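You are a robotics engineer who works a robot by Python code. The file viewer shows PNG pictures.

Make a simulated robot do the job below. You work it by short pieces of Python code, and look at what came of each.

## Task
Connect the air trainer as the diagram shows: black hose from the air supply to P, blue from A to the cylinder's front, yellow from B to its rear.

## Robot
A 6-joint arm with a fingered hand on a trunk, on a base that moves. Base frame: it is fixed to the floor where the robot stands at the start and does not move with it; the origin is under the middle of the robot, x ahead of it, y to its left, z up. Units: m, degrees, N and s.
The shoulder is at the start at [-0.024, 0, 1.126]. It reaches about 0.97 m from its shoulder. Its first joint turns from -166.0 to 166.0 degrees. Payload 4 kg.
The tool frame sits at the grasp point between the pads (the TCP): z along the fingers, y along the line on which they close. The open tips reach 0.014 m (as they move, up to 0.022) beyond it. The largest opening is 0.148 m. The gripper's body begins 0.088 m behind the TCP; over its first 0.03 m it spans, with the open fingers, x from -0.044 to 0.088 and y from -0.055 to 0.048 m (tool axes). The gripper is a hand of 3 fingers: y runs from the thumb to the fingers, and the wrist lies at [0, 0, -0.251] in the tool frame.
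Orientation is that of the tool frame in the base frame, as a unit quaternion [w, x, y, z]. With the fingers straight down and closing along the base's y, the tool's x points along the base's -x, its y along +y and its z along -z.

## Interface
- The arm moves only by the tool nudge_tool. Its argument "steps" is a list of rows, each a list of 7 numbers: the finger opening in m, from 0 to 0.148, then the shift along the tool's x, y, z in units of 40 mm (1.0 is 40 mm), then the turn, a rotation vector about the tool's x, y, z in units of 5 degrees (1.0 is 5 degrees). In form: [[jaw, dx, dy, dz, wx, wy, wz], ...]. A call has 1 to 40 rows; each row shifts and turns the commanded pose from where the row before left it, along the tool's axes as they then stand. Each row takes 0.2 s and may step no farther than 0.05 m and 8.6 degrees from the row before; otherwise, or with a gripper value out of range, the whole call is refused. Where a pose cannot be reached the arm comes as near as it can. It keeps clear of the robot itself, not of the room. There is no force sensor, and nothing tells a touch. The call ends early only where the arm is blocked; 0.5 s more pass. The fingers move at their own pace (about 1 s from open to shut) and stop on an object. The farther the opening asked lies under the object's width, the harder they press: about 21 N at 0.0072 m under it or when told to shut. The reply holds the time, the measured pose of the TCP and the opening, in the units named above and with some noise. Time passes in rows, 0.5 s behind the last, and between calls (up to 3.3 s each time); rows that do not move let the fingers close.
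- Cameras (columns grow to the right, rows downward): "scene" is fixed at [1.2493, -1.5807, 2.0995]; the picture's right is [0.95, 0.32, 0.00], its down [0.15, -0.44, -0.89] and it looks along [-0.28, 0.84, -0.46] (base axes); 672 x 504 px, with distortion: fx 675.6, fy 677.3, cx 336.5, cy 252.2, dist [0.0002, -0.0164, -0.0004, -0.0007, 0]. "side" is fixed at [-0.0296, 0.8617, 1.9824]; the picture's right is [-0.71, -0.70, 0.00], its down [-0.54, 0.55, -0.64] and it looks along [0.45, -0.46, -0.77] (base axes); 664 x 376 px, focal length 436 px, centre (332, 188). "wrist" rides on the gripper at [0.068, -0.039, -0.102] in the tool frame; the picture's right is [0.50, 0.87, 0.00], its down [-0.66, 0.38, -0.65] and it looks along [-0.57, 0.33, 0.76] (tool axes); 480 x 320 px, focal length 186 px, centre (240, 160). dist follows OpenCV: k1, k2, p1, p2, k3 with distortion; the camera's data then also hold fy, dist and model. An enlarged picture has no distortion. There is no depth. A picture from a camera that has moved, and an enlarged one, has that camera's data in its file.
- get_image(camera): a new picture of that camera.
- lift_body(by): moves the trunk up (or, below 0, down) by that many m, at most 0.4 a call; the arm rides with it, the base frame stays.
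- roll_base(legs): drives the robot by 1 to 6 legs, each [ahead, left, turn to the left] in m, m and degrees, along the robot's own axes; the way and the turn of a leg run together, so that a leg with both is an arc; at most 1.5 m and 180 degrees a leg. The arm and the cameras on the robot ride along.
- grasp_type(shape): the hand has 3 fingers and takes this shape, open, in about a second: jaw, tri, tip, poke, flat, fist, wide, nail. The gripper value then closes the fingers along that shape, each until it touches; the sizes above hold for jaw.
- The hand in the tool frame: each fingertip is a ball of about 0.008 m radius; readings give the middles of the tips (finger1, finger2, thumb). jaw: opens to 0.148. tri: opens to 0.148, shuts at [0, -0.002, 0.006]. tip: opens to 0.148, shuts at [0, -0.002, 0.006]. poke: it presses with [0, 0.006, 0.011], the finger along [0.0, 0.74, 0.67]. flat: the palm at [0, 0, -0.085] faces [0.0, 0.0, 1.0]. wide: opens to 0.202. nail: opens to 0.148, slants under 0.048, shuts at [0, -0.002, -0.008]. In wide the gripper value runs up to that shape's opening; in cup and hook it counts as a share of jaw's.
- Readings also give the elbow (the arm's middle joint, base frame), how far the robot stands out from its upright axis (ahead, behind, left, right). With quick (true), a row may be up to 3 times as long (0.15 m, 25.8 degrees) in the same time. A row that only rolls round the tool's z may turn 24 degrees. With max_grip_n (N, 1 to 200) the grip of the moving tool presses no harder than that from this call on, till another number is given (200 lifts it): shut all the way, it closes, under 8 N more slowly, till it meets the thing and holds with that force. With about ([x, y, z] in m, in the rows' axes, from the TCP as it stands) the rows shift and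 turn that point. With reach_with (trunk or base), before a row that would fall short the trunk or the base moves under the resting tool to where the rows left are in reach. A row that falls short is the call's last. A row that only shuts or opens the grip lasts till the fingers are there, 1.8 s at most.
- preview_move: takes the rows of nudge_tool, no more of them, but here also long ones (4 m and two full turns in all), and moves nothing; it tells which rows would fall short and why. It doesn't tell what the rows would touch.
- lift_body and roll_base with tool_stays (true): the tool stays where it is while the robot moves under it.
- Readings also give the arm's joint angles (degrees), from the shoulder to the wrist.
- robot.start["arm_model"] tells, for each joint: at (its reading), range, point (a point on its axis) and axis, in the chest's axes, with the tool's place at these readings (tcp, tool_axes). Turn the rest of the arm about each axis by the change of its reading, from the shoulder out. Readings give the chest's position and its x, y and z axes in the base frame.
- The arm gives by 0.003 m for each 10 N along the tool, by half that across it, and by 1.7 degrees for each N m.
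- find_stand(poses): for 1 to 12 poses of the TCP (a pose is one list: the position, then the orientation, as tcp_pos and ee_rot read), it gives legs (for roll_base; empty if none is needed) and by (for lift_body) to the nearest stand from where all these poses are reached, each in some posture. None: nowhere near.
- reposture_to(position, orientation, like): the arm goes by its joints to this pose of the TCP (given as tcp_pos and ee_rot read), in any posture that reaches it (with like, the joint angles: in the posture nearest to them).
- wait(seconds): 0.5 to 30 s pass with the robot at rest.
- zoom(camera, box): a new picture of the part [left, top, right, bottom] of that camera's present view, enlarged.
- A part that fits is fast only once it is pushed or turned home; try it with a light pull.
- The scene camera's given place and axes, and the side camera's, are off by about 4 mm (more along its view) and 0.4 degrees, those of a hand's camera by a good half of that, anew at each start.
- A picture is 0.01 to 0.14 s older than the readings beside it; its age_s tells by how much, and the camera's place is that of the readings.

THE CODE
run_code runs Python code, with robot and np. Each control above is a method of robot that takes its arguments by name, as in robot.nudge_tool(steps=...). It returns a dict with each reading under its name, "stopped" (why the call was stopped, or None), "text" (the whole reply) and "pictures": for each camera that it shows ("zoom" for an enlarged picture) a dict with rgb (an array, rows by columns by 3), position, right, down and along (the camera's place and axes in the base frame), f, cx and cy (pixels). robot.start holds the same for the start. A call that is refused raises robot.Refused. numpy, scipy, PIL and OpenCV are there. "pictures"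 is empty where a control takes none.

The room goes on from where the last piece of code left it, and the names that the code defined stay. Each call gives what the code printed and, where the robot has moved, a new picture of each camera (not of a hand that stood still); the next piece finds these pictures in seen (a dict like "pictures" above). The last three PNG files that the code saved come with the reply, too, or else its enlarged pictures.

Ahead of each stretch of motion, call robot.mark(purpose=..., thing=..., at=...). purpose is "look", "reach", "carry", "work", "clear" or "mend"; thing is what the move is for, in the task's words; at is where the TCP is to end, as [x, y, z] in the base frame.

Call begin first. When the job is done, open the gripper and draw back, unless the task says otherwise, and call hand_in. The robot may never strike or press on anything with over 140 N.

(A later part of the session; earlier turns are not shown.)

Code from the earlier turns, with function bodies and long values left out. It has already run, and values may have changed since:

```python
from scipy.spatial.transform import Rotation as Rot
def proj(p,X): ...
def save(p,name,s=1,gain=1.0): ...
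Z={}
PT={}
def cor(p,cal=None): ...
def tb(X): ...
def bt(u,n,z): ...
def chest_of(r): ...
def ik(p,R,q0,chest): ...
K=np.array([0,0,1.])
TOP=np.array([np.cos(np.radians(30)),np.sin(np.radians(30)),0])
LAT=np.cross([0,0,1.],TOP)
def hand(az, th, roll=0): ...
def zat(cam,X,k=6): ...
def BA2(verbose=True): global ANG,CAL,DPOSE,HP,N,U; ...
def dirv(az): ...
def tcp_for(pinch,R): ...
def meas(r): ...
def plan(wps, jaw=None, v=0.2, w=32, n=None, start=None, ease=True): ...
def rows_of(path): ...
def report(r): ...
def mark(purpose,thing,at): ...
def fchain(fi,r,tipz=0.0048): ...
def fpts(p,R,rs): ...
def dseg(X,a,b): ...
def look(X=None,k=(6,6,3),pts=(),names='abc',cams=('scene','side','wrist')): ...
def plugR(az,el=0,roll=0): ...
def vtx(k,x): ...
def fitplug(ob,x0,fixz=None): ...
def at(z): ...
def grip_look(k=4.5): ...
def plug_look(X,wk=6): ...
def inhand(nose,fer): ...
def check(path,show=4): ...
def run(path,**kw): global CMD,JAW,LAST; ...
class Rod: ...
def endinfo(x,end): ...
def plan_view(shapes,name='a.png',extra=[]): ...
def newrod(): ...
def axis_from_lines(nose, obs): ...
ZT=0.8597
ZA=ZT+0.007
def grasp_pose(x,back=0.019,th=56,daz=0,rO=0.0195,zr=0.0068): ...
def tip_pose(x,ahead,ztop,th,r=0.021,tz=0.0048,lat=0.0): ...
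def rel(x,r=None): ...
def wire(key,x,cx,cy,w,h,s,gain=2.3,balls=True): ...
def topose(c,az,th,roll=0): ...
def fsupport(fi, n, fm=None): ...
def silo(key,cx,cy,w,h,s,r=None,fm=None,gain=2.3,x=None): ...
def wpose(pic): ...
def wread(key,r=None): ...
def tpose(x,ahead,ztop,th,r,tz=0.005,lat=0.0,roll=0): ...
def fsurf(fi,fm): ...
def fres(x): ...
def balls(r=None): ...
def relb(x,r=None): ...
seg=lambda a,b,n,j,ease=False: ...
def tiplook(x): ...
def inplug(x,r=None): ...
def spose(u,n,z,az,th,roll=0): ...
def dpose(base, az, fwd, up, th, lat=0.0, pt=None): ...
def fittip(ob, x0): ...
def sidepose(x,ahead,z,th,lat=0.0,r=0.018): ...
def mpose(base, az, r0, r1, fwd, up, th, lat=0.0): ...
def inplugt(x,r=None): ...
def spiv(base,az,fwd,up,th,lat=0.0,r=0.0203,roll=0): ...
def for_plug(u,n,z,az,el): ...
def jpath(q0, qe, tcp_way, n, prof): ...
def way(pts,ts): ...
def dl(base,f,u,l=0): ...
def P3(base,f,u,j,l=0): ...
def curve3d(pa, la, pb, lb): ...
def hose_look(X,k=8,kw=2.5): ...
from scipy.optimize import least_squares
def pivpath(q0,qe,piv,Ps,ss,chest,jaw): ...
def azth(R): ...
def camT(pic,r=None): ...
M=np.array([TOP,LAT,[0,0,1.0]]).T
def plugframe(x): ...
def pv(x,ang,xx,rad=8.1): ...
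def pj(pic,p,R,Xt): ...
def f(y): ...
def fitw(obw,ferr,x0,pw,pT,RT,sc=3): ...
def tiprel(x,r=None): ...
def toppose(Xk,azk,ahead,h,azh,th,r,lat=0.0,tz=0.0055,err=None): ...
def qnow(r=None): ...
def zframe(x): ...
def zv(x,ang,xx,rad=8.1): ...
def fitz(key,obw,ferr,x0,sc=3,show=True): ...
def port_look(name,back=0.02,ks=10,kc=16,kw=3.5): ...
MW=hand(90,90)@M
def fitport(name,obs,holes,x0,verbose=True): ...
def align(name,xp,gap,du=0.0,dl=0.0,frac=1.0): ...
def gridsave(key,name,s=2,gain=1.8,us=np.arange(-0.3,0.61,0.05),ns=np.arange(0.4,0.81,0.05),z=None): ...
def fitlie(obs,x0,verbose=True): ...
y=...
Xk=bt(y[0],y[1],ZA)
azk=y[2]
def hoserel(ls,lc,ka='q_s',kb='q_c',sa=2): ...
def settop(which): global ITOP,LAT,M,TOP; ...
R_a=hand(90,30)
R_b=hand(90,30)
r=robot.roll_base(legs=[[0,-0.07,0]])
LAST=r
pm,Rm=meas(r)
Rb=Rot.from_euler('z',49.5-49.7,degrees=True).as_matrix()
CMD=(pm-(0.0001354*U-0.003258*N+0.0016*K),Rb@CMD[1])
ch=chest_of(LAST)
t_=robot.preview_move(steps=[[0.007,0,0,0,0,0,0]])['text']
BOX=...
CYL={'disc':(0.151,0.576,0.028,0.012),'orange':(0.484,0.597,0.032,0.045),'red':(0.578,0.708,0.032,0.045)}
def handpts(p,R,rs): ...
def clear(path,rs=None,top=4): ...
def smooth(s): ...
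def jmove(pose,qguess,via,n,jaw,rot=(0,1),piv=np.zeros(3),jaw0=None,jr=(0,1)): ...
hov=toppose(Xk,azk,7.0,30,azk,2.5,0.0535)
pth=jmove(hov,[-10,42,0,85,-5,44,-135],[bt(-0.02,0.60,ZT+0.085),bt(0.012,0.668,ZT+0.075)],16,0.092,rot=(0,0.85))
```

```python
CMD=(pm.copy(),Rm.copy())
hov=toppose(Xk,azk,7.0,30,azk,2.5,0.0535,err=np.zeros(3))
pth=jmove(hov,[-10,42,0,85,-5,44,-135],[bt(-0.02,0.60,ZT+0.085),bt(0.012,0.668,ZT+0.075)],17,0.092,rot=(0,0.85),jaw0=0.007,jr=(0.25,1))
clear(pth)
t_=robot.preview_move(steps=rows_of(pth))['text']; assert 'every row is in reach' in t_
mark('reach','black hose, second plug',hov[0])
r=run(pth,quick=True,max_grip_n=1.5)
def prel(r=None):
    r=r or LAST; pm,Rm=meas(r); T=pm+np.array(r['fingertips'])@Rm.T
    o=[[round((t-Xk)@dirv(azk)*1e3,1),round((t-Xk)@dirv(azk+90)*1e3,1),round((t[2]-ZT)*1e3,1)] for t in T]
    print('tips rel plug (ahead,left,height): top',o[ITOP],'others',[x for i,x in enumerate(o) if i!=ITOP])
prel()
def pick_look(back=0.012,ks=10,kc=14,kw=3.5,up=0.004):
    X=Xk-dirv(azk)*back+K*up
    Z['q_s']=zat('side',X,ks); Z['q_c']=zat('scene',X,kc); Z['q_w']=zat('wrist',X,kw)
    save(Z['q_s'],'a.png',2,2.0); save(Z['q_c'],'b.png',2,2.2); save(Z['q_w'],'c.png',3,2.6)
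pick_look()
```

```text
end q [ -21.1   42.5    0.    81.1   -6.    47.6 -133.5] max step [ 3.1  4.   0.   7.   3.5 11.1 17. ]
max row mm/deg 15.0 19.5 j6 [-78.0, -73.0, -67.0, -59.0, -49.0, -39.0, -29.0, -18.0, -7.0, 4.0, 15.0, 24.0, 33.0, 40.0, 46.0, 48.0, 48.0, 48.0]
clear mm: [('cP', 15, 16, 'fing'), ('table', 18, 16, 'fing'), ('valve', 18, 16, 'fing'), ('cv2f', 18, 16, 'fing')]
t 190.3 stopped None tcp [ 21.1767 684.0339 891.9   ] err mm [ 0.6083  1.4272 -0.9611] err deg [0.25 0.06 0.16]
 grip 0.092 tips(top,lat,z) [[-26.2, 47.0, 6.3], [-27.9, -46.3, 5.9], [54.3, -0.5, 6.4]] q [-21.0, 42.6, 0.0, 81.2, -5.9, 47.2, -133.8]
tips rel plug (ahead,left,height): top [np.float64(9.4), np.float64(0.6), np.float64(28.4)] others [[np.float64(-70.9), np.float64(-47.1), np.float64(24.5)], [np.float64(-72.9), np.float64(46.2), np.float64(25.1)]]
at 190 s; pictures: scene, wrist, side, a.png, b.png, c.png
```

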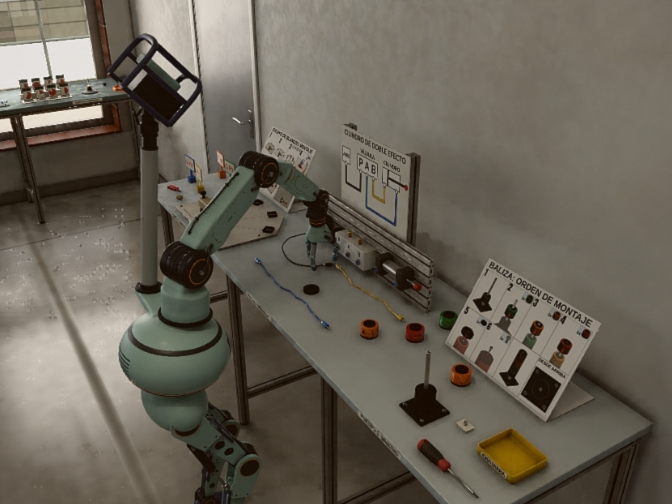

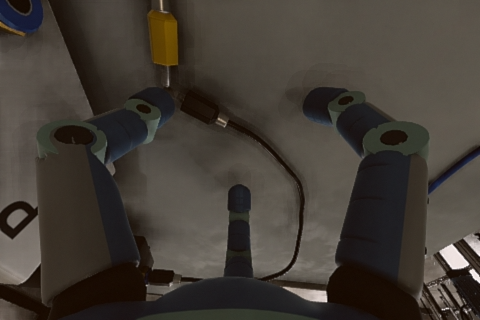

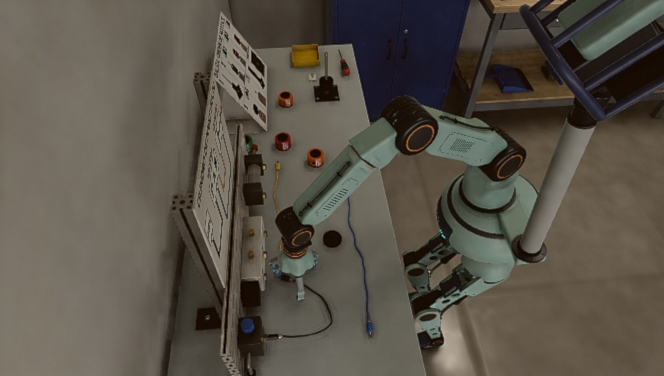

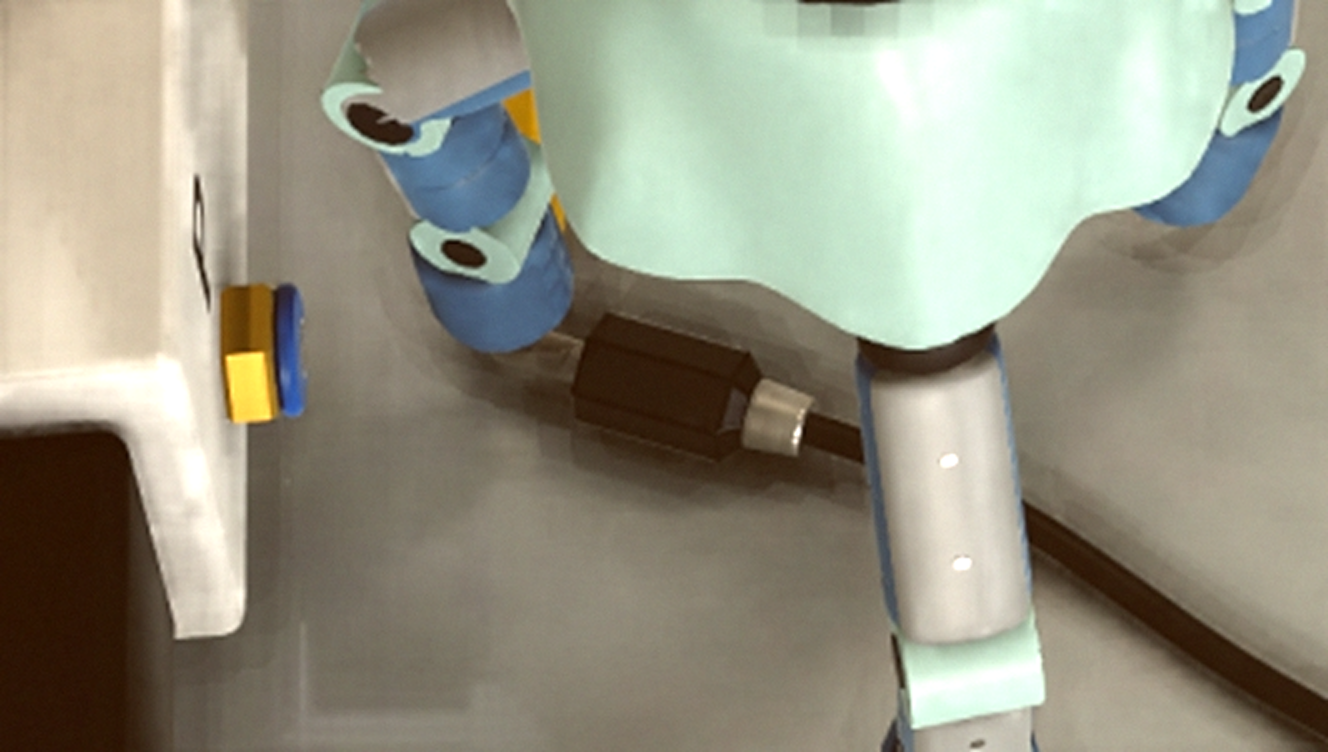

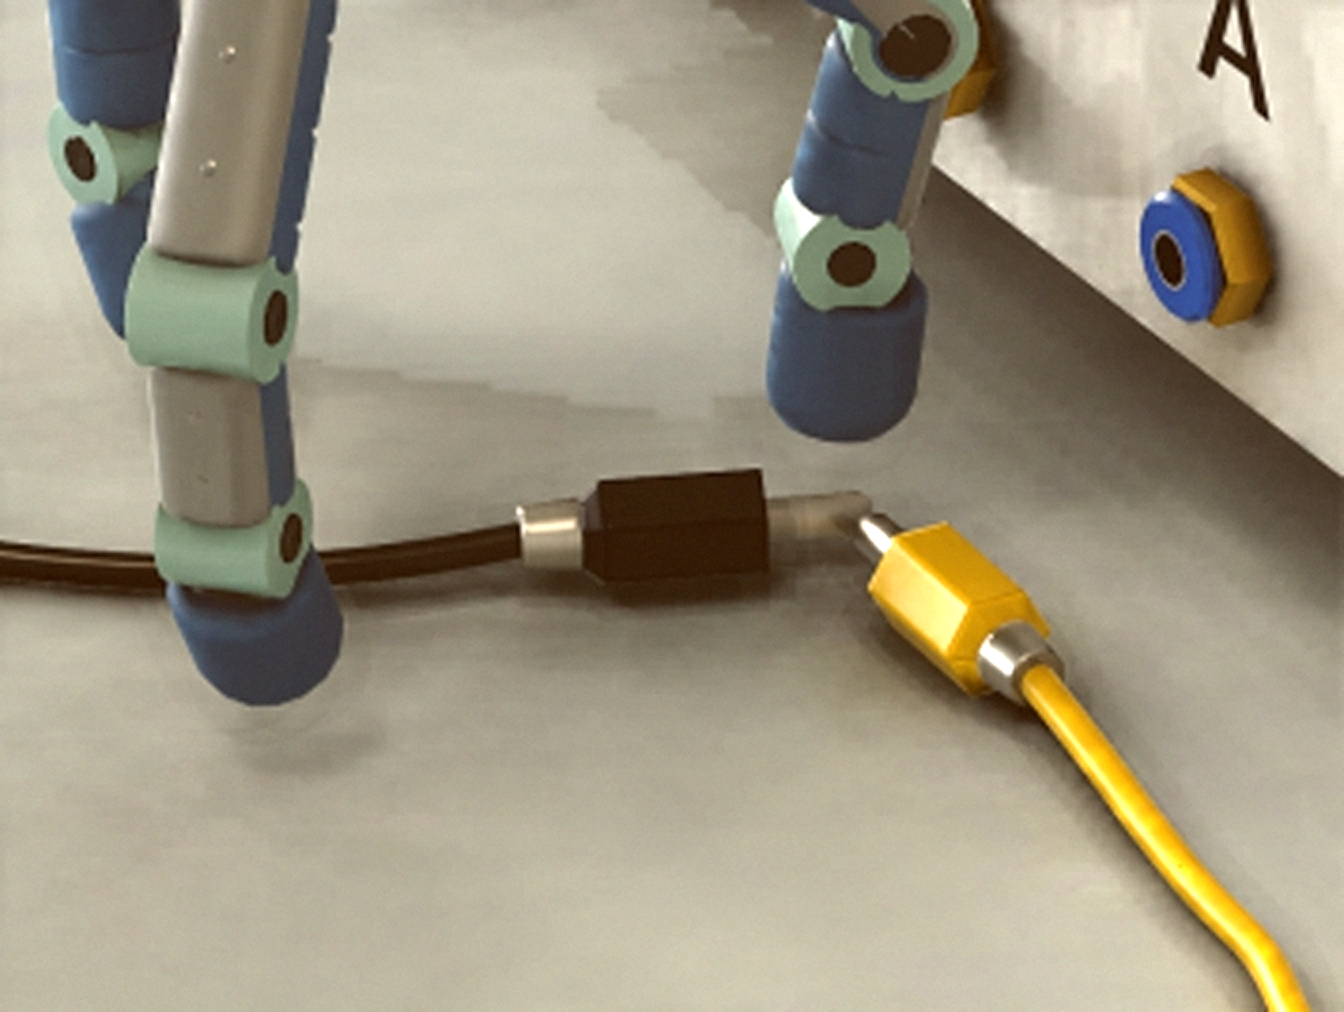

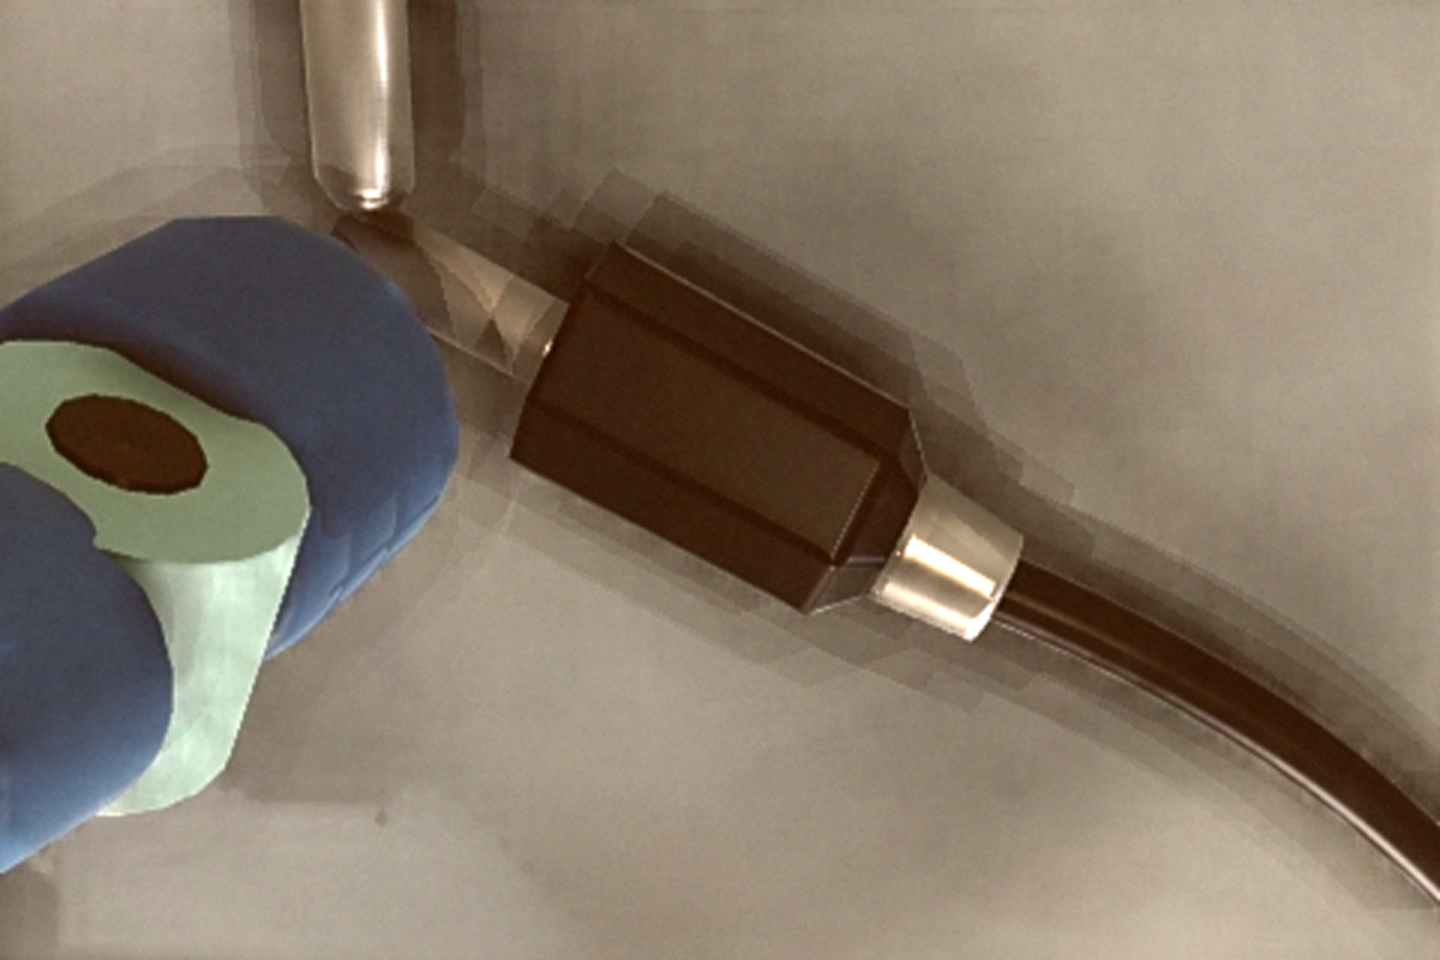

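```python
def wfit(key,obw,ferr,x0):
    pw=cor(Z[key]); pT,RT=wpose(Z[key]); pm,Rm=meas(LAST)
    x,e=fitw(obw,ferr,np.array(x0,float),pw,pT,RT); print(np.round(x,1),round(e,2))
    a,s,t=plugframe(x); X=pm+Rm@(M@(x[:3]*1e-3)); ak=Rm@(M@a); az_=np.degrees(np.arctan2(ak@N,ak@U))
    d=X-Xk; print('hex front',np.round(tb(X),4),'h',round((X[2]-ZT)*1e3,1),'az',round(az_,1),'el',round(np.degrees(np.arcsin(ak[2])),1),'rel old',np.round([d@dirv(azk)*1e3,d@dirv(azk+90)*1e3],1))
    tiprel(x)
    return X,az_,x
obw=[(-120,0,613,243),(-60,0,587,283),(0,0,529,404),(60,0,511,456),(-120,-22,908,409),(-60,-22,888,459),(0,-22,833,566),(60,-22,805,613)]
Xw,azw,x=wfit('q_w',obw,[(-33,998,585)],[45,0,26,2,0,0])
```

```text
[45.1  0.9 27.3  3.3  0.5  1.5] 2.47
hex front [0.0393 0.7266 0.8668] h 7.1 az 67.4 el -0.6 rel old [ 1.2 -0.7]
  tip rel plug [-71.9 -46.8  16.9]
  tip rel plug [-74.5  46.5  17.1]
  tip rel plug [ 8.   1.5 21.3]
at 190 s; pictures: none, as the robot has not moved
```

```python
def press(base_ahead,base_lat,hs=(25.5,22.5,20,17.8,15.8,14.2),adv=(0,0,0.2,1.0,1.9,2.6),azh=None,ths=(2.5,2.2,2,1.8,1.6,1.5),J=0.092,rr=0.0535):
    out=[]
    for h,a_,th in zip(hs,adv,ths):
        p,R=toppose(Xk,azk,base_ahead+a_,h,azh or azk,th,rr,base_lat,err=np.zeros(3)); out.append((p,R,J))
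    return out
pth=press(7.0,-1.0)
clear(pth)
mark('reach','black hose, second plug',pth[-1][0])
r=run(pth); prel()
pick_look(0.03,8,12,2.6,0.008)
```

```text
clear mm: [('table', 3, 5, 'fing'), ('cy1tip', 9, 5, 'fing'), ('cv2f', 10, 5, 'fing'), ('valve', 16, 5, 'fing')]
t 192.0 stopped None tcp [ 23.904  685.1346 877.9   ] err mm [ 1.4031  0.4402 -0.0976] err deg [ 0.24 -0.23  0.25]
 grip 0.0924 tips(top,lat,z) [[-26.2, 47.0, 6.3], [-27.9, -46.3, 5.9], [55.4, 0.1, 5.6]] q [-20.6, 44.3, 0.0, 80.2, -5.4, 47.2, -134.6]
tips rel plug (ahead,left,height): top [np.float64(12.5), np.float64(-2.0), np.float64(14.4)] others [[np.float64(-68.9), np.float64(-49.3), np.float64(11.2)], [np.float64(-71.0), np.float64(44.0), np.float64(11.3)]]
at 192 s; pictures: scene, wrist, side, a.png, b.png, c.png
```

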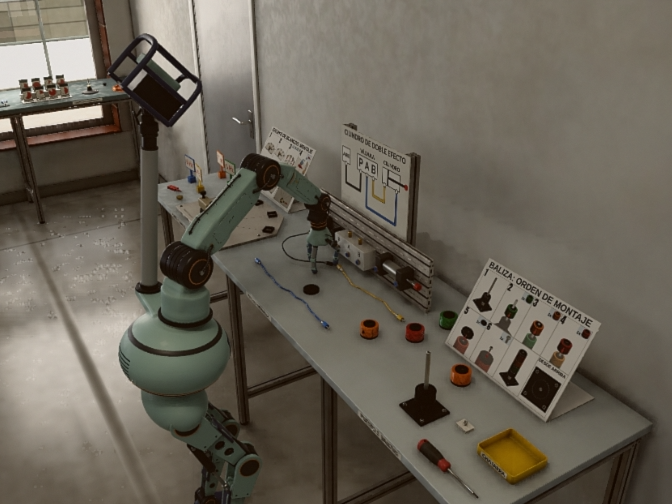

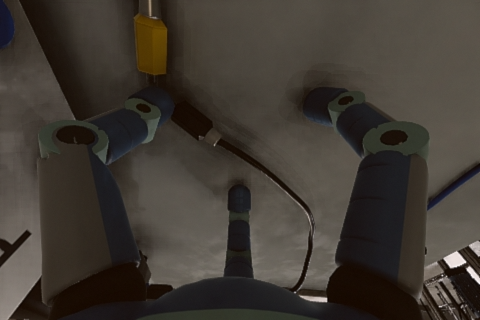

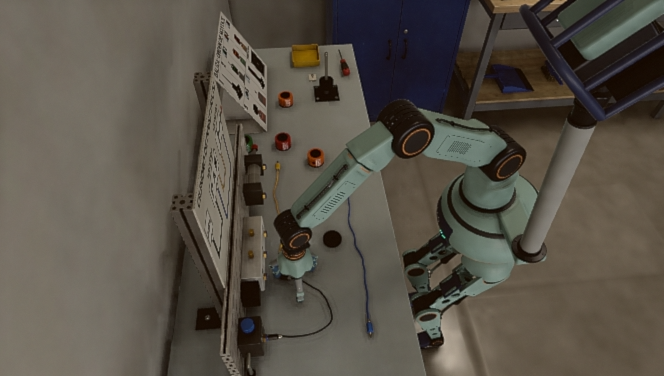

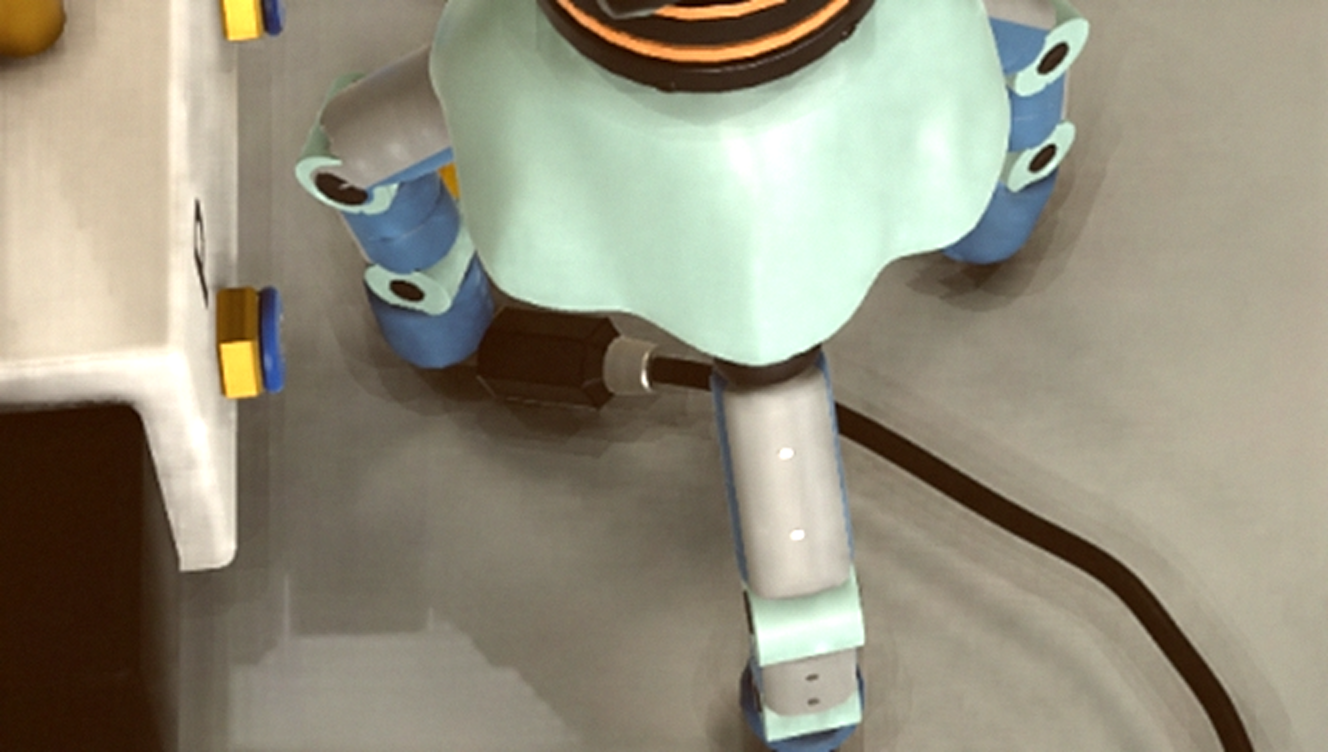

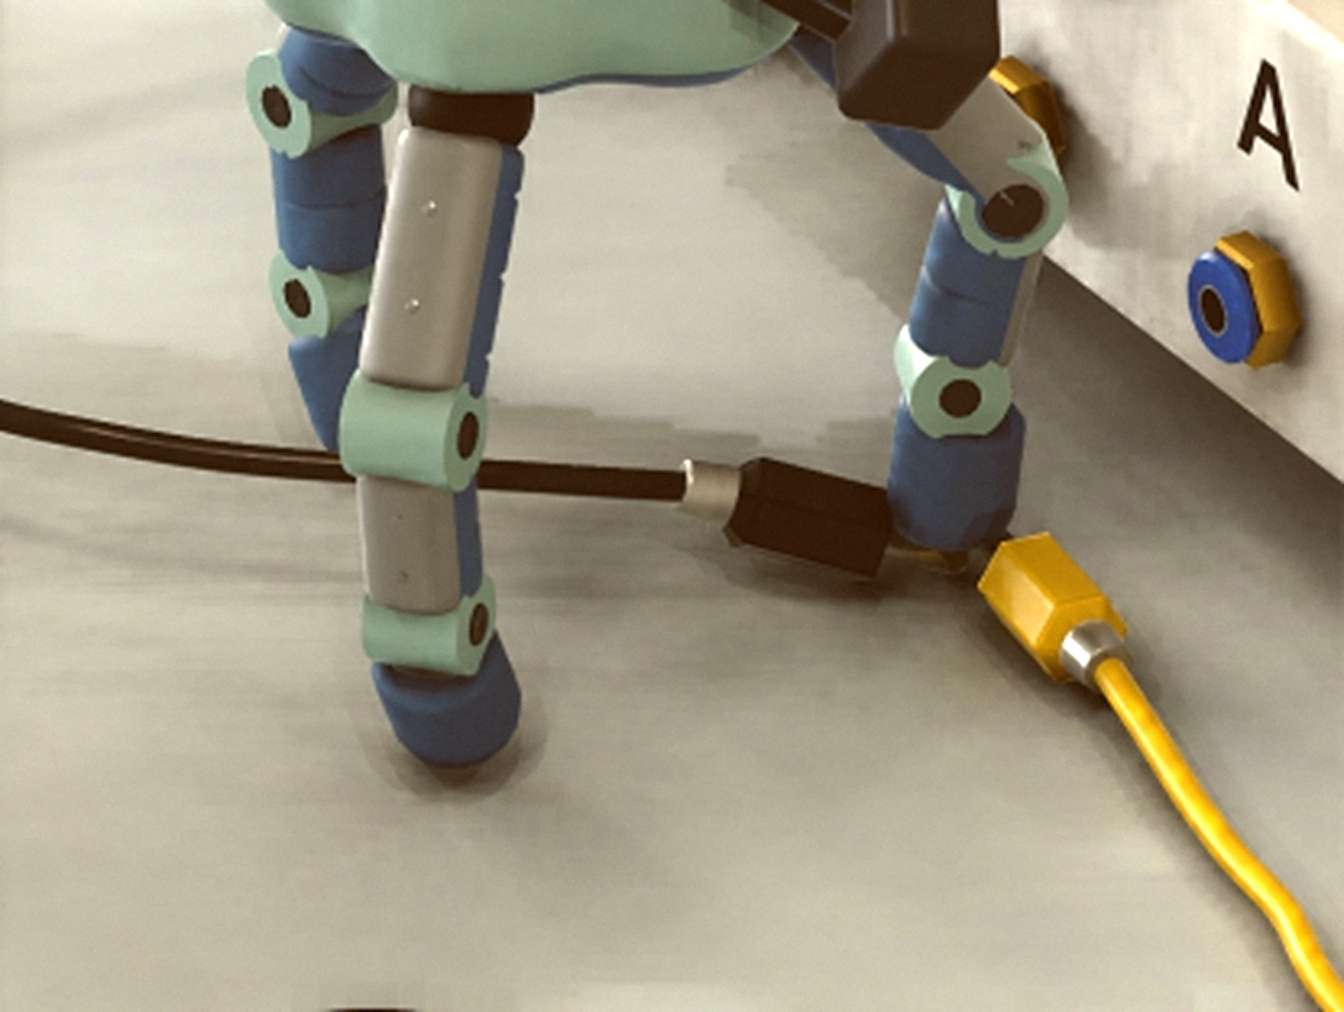

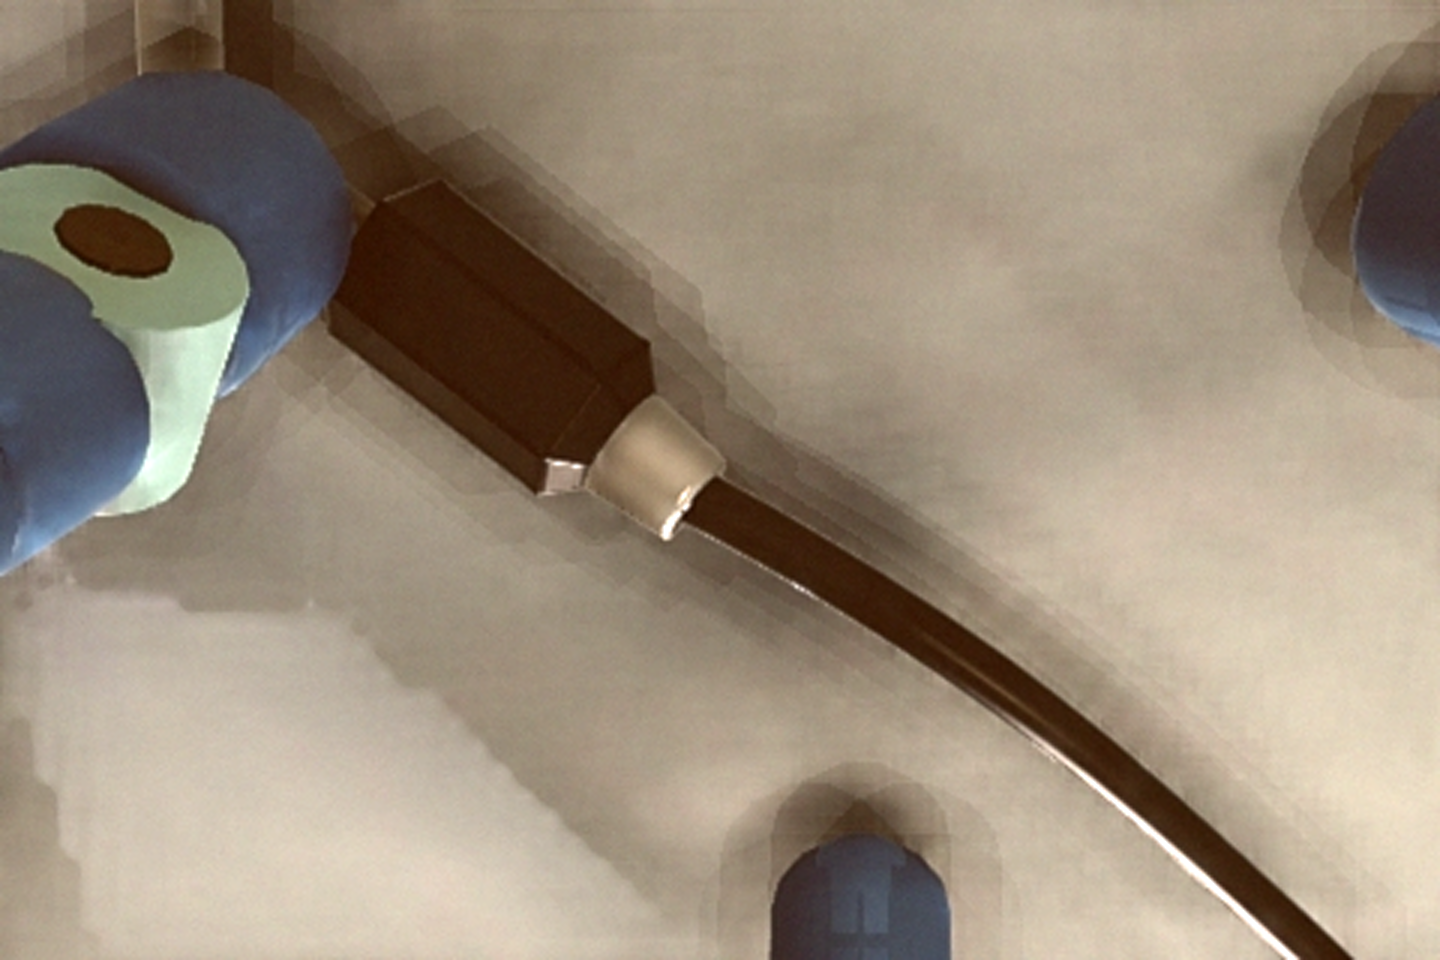

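```python
for k_ in list(BOX):
    if k_.startswith('c') and k_[1:] in PT and k_[1:] not in ('AIR','P','A','B','REAR','FRONT'): del BOX[k_]
print(list(BOX))
def hose_tool(lw,lc,ka='q_w',kb='q_c'):
    pm,Rm=meas(LAST)
    for e,X in curve3d(cor(Z[ka]),np.array(lw)/3,cor(Z[kb]),np.array(lc)/2):
        print(round(e*1e3,2), np.round((X-pm)@Rm@M*1e3,1), round((X[2]-ZT)*1e3,1))
hose_tool([(698,502),(800,562),(900,625),(1000,695),(1100,772)],[(700,487),(600,481),(490,475),(340,466),(200,451)])
```

```text
['valve', 'sol', 'air', 'knob', 'rail', 'diag', 'cyl', 'rod', 'sil', 'board', 'cAIR', 'cP', 'cA', 'cB', 'cREAR', 'cFRONT']
0.06 [14.3 -3.1  0.7] 18.0
0.05 [ 4.4 -3.1 -1.2] 19.5
0.1 [-6.  -3.8 -2.6] 20.6
0.11 [-17.4  -5.3  -4.1] 21.7
0.13 [-30.3  -8.   -5.1] 22.4
at 192 s; pictures: none, as the robot has not moved
```

```python
def about_top(az_,th,r=0.0545):
    tt=r*TOP+np.array([0,0,0.0056]); Tt=CMD[0]+CMD[1]@tt; R1=hand(az_,th); return Tt-R1@tt,R1
p1,R1=about_top(azk-3.6,2.0)
mark('reach','black hose, second plug',p1)
r=run([(p1,R1,0.092),(p1,R1,0.004),(p1,R1,0.004),(p1,R1,0.004),(p1,R1,0.004)],max_grip_n=2.0); prel()
pick_look(0.03,8,12,2.6,0.008)
```

```text
t 198.3 stopped None tcp [ 20.2038 685.0455 876.9   ] err mm [ 0.8527 -1.0143 -0.6208] err deg [ 0.3  -0.26  0.2 ]
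 grip 0.044 tips(top,lat,z) [[-3.6, 8.2, 5.0], [-4.3, -7.2, 5.5], [49.9, 0.2, 5.9]] q [-21.0, 44.6, 0.0, 79.9, -6.0, 47.0, -130.1]
tips rel plug (ahead,left,height): top [np.float64(5.4), np.float64(-1.9), np.float64(13.4)] others [[np.float64(-48.4), np.float64(-6.7), np.float64(12.1)], [np.float64(-48.2), np.float64(8.7), np.float64(11.5)]]
at 201 s; pictures: scene, wrist, side, a.png, b.png, c.png
```

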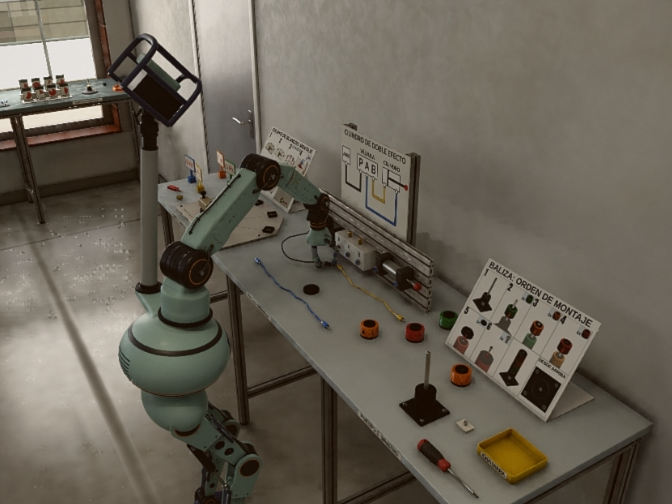

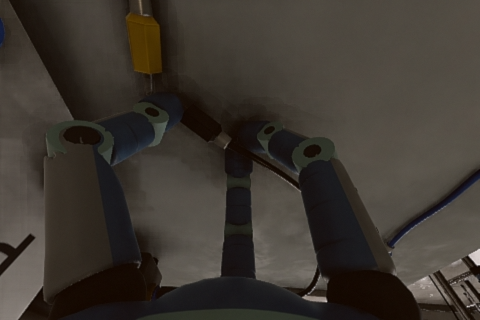

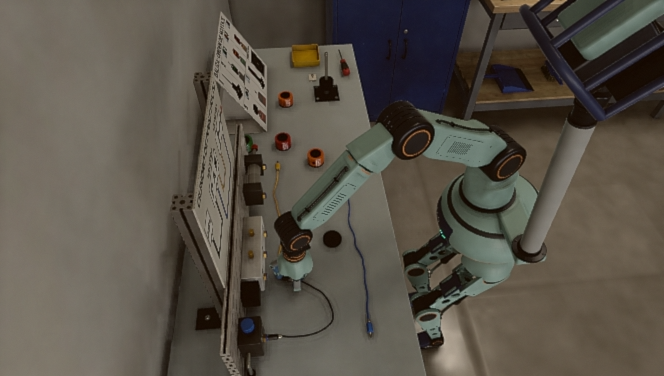

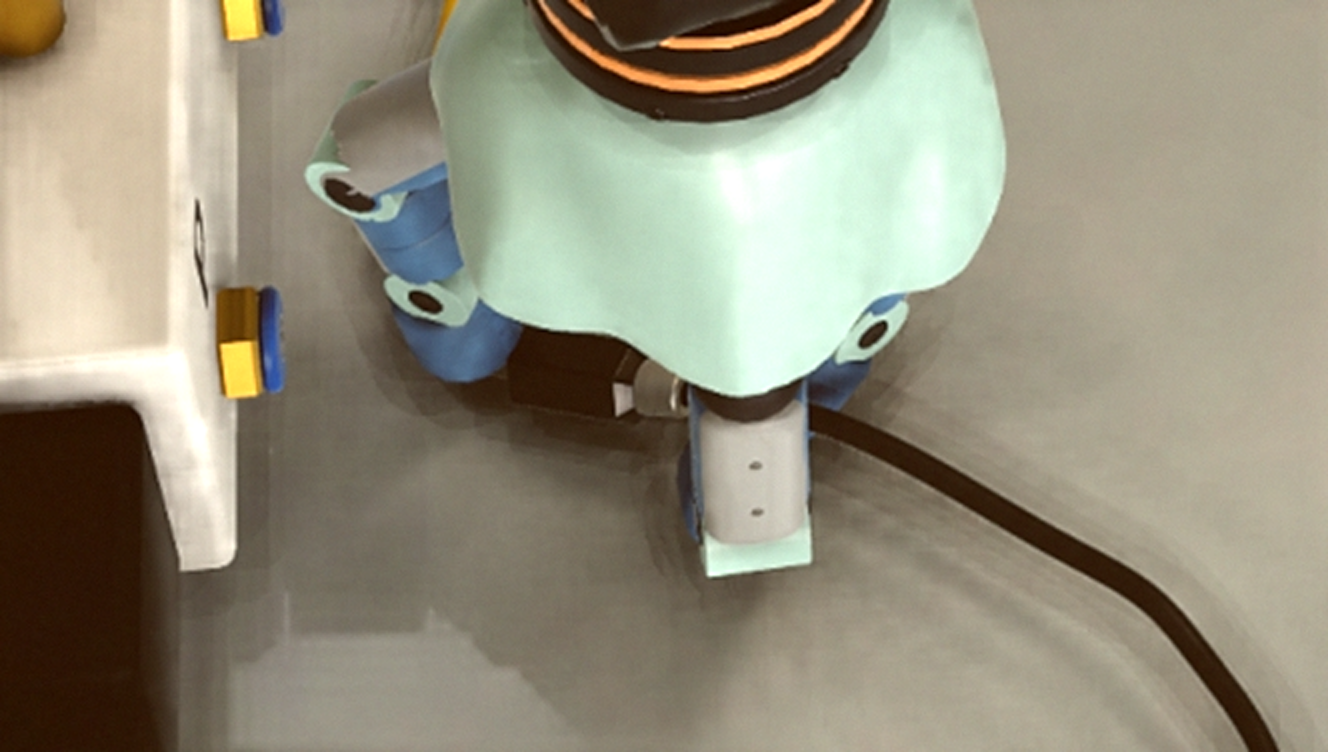

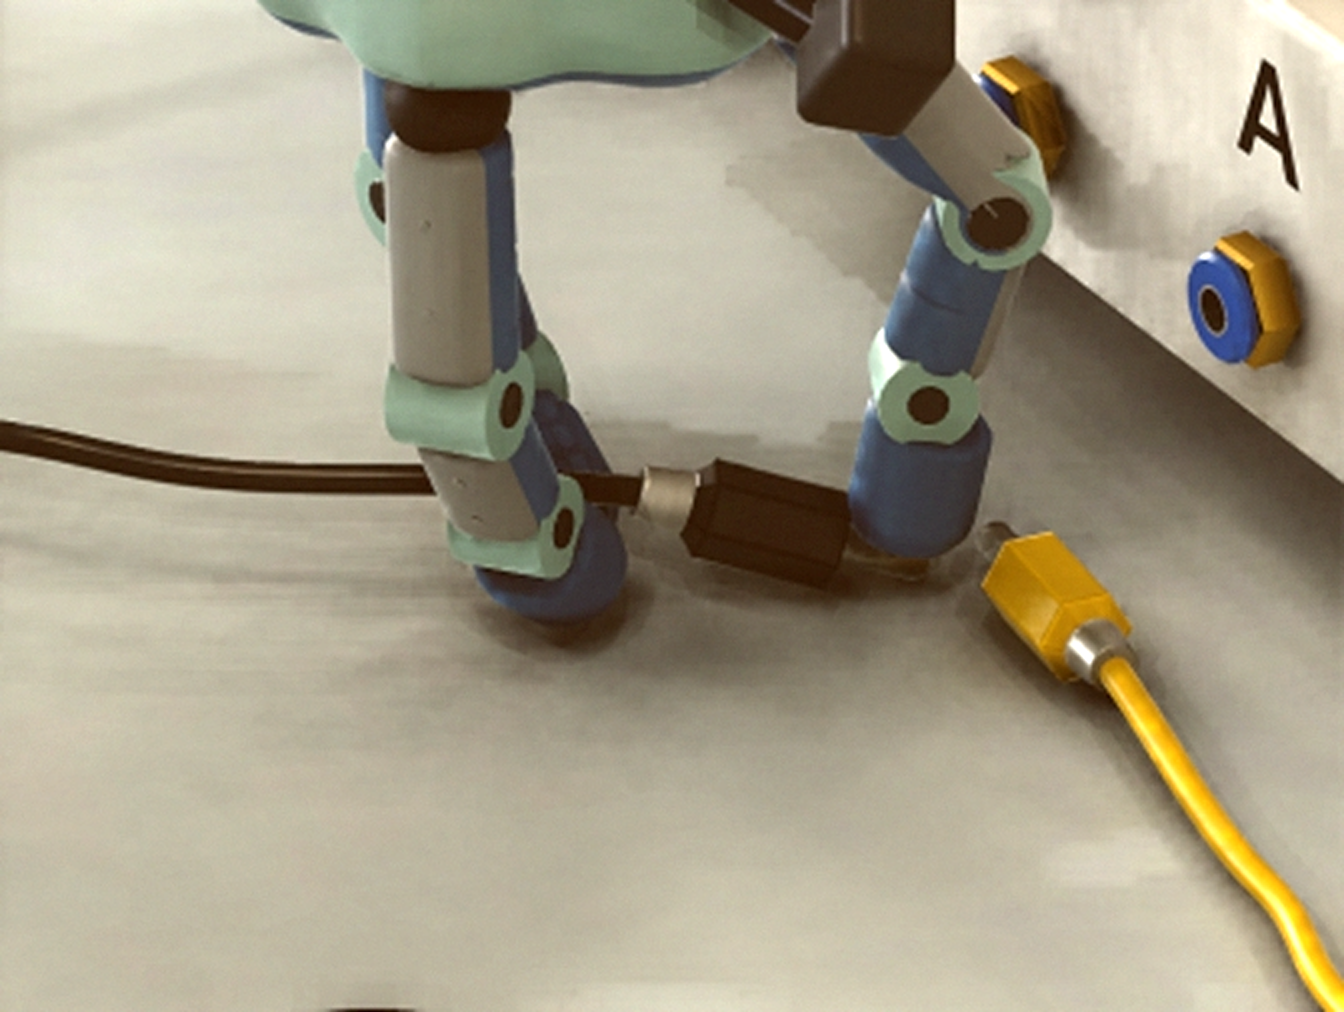

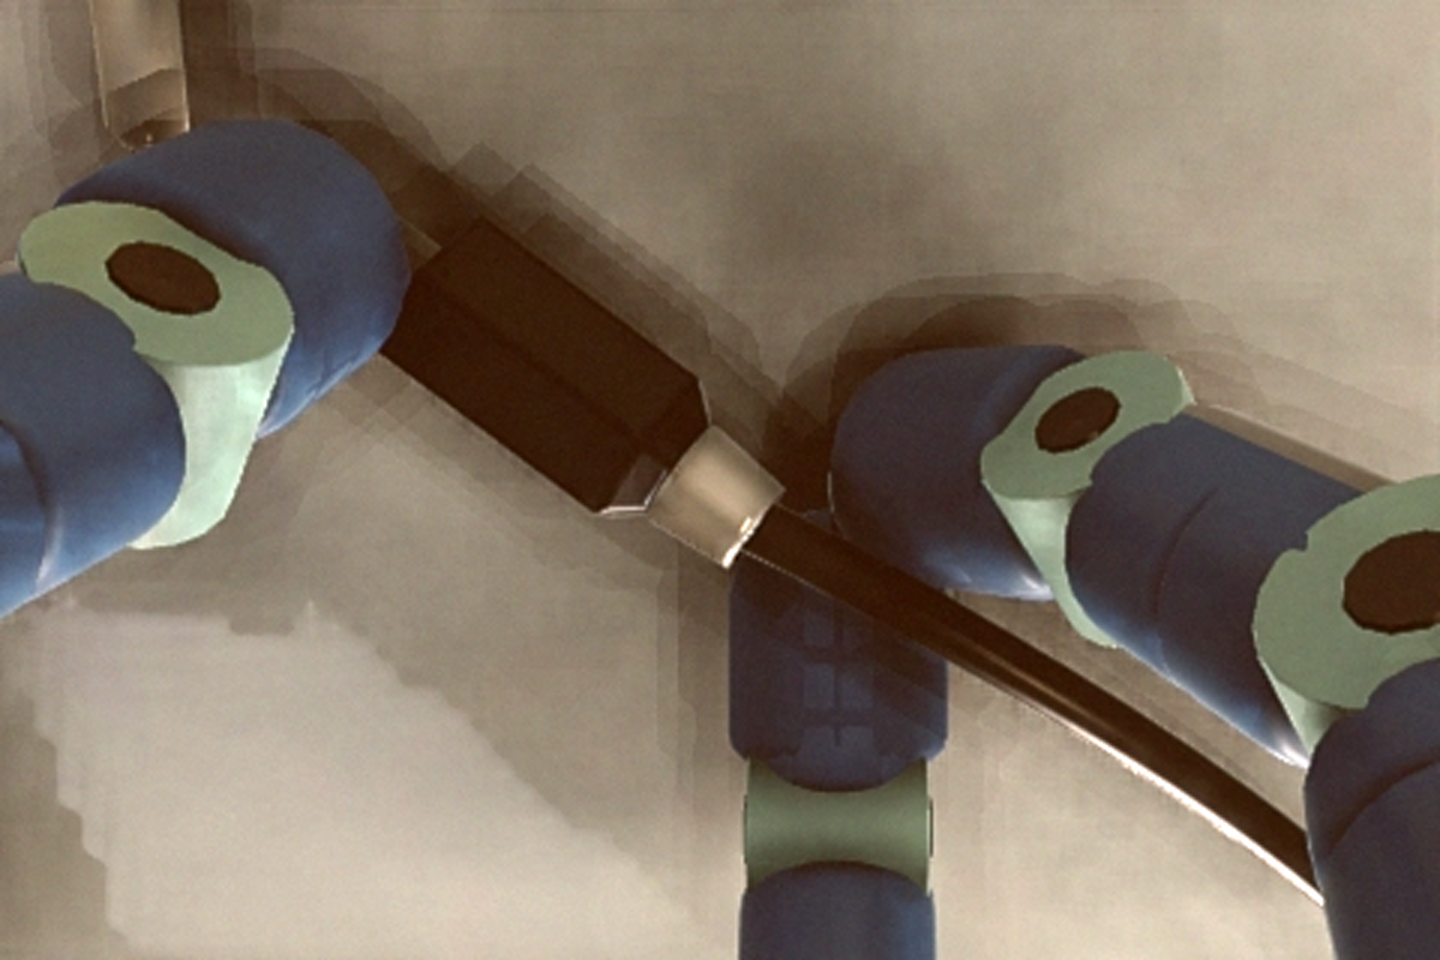

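```python
ch=chest_of(LAST)
def jtrace(path,q=None):
    q=qnow() if q is None else q; Q=[q]
    for p,R,j in path:
        q=ik(p,R,q,ch)[0]; Q.append(q)
    Q=np.array(Q); print('end q',np.round(Q[-1],1),'max step',np.round(np.abs(np.diff(Q,axis=0)).max(0),1)); return Q
def pitchpath(azh,fwd=2.5,dn=0.8,ths=(10,18,24.5,30,35.5,41,46.5,52,57),lifts=(0.8,2.5,4,4.5,4.5,4,3,2,1),jaw=0.004,az_end=None):
    piv=-0.004*TOP+np.array([0,0,0.0055])
    p0=CMD[0]+dirv(azh)*fwd*1e-3-K*dn*1e-3
    out=[(0.5*(p0+CMD[0]),CMD[1],jaw),(p0,CMD[1],jaw)] if fwd else []
    Pv=p0+CMD[1]@piv
    for th,l in zip(ths,lifts):
        R=hand(azh if az_end is None else azh+(az_end-azh)*(th-2)/55,th); out.append((Pv+K*l*1e-3-R@piv,R,jaw))
    return out
azh=azk-3.6
pth=pitchpath(azh); jtrace(pth); clear(pth,rs=[0.009,0.009,0.045])
t_=robot.preview_move(steps=rows_of(pth))['text']; assert 'every row is in reach' in t_
mark('reach','black hose, second plug',pth[-1][0])
r=run(pth,quick=True,max_grip_n=1.5); prel()
pick_look(0.035,8,12,2.6,0.010)
```

```text
end q [ -37.7   46.8    0.   105.8 -103.    53.9  -26.4] max step [ 2.7  2.8  0.   6.7 15.6  8.1 16.2]
clear mm: [('table', 3, 1, 'fing'), ('cP', 17, 1, 'fing'), ('valve', 20, 1, 'fing'), ('cA', 24, 1, 'fing')]
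t 205.8 stopped None tcp [ 18.0267 682.1906 878.3   ] err mm [ 0.3038 -0.5025 -0.1347] err deg [-0.04  0.14  0.09]
 grip 0.0154 tips(top,lat,z) [[-4.7, 9.4, 6.0], [-5.2, -9.5, 6.4], [21.7, 0.0, 5.8]] q [-37.6, 46.8, 0.0, 105.8, -103.1, 53.7, -26.2]
tips rel plug (ahead,left,height): top [np.float64(-31.4), np.float64(1.1), np.float64(33.6)] others [[np.float64(-46.2), np.float64(-7.3), np.float64(11.4)], [np.float64(-44.9), np.float64(11.5), np.float64(10.8)]]
at 207 s; pictures: scene, wrist, side, a.png, b.png, c.png
```

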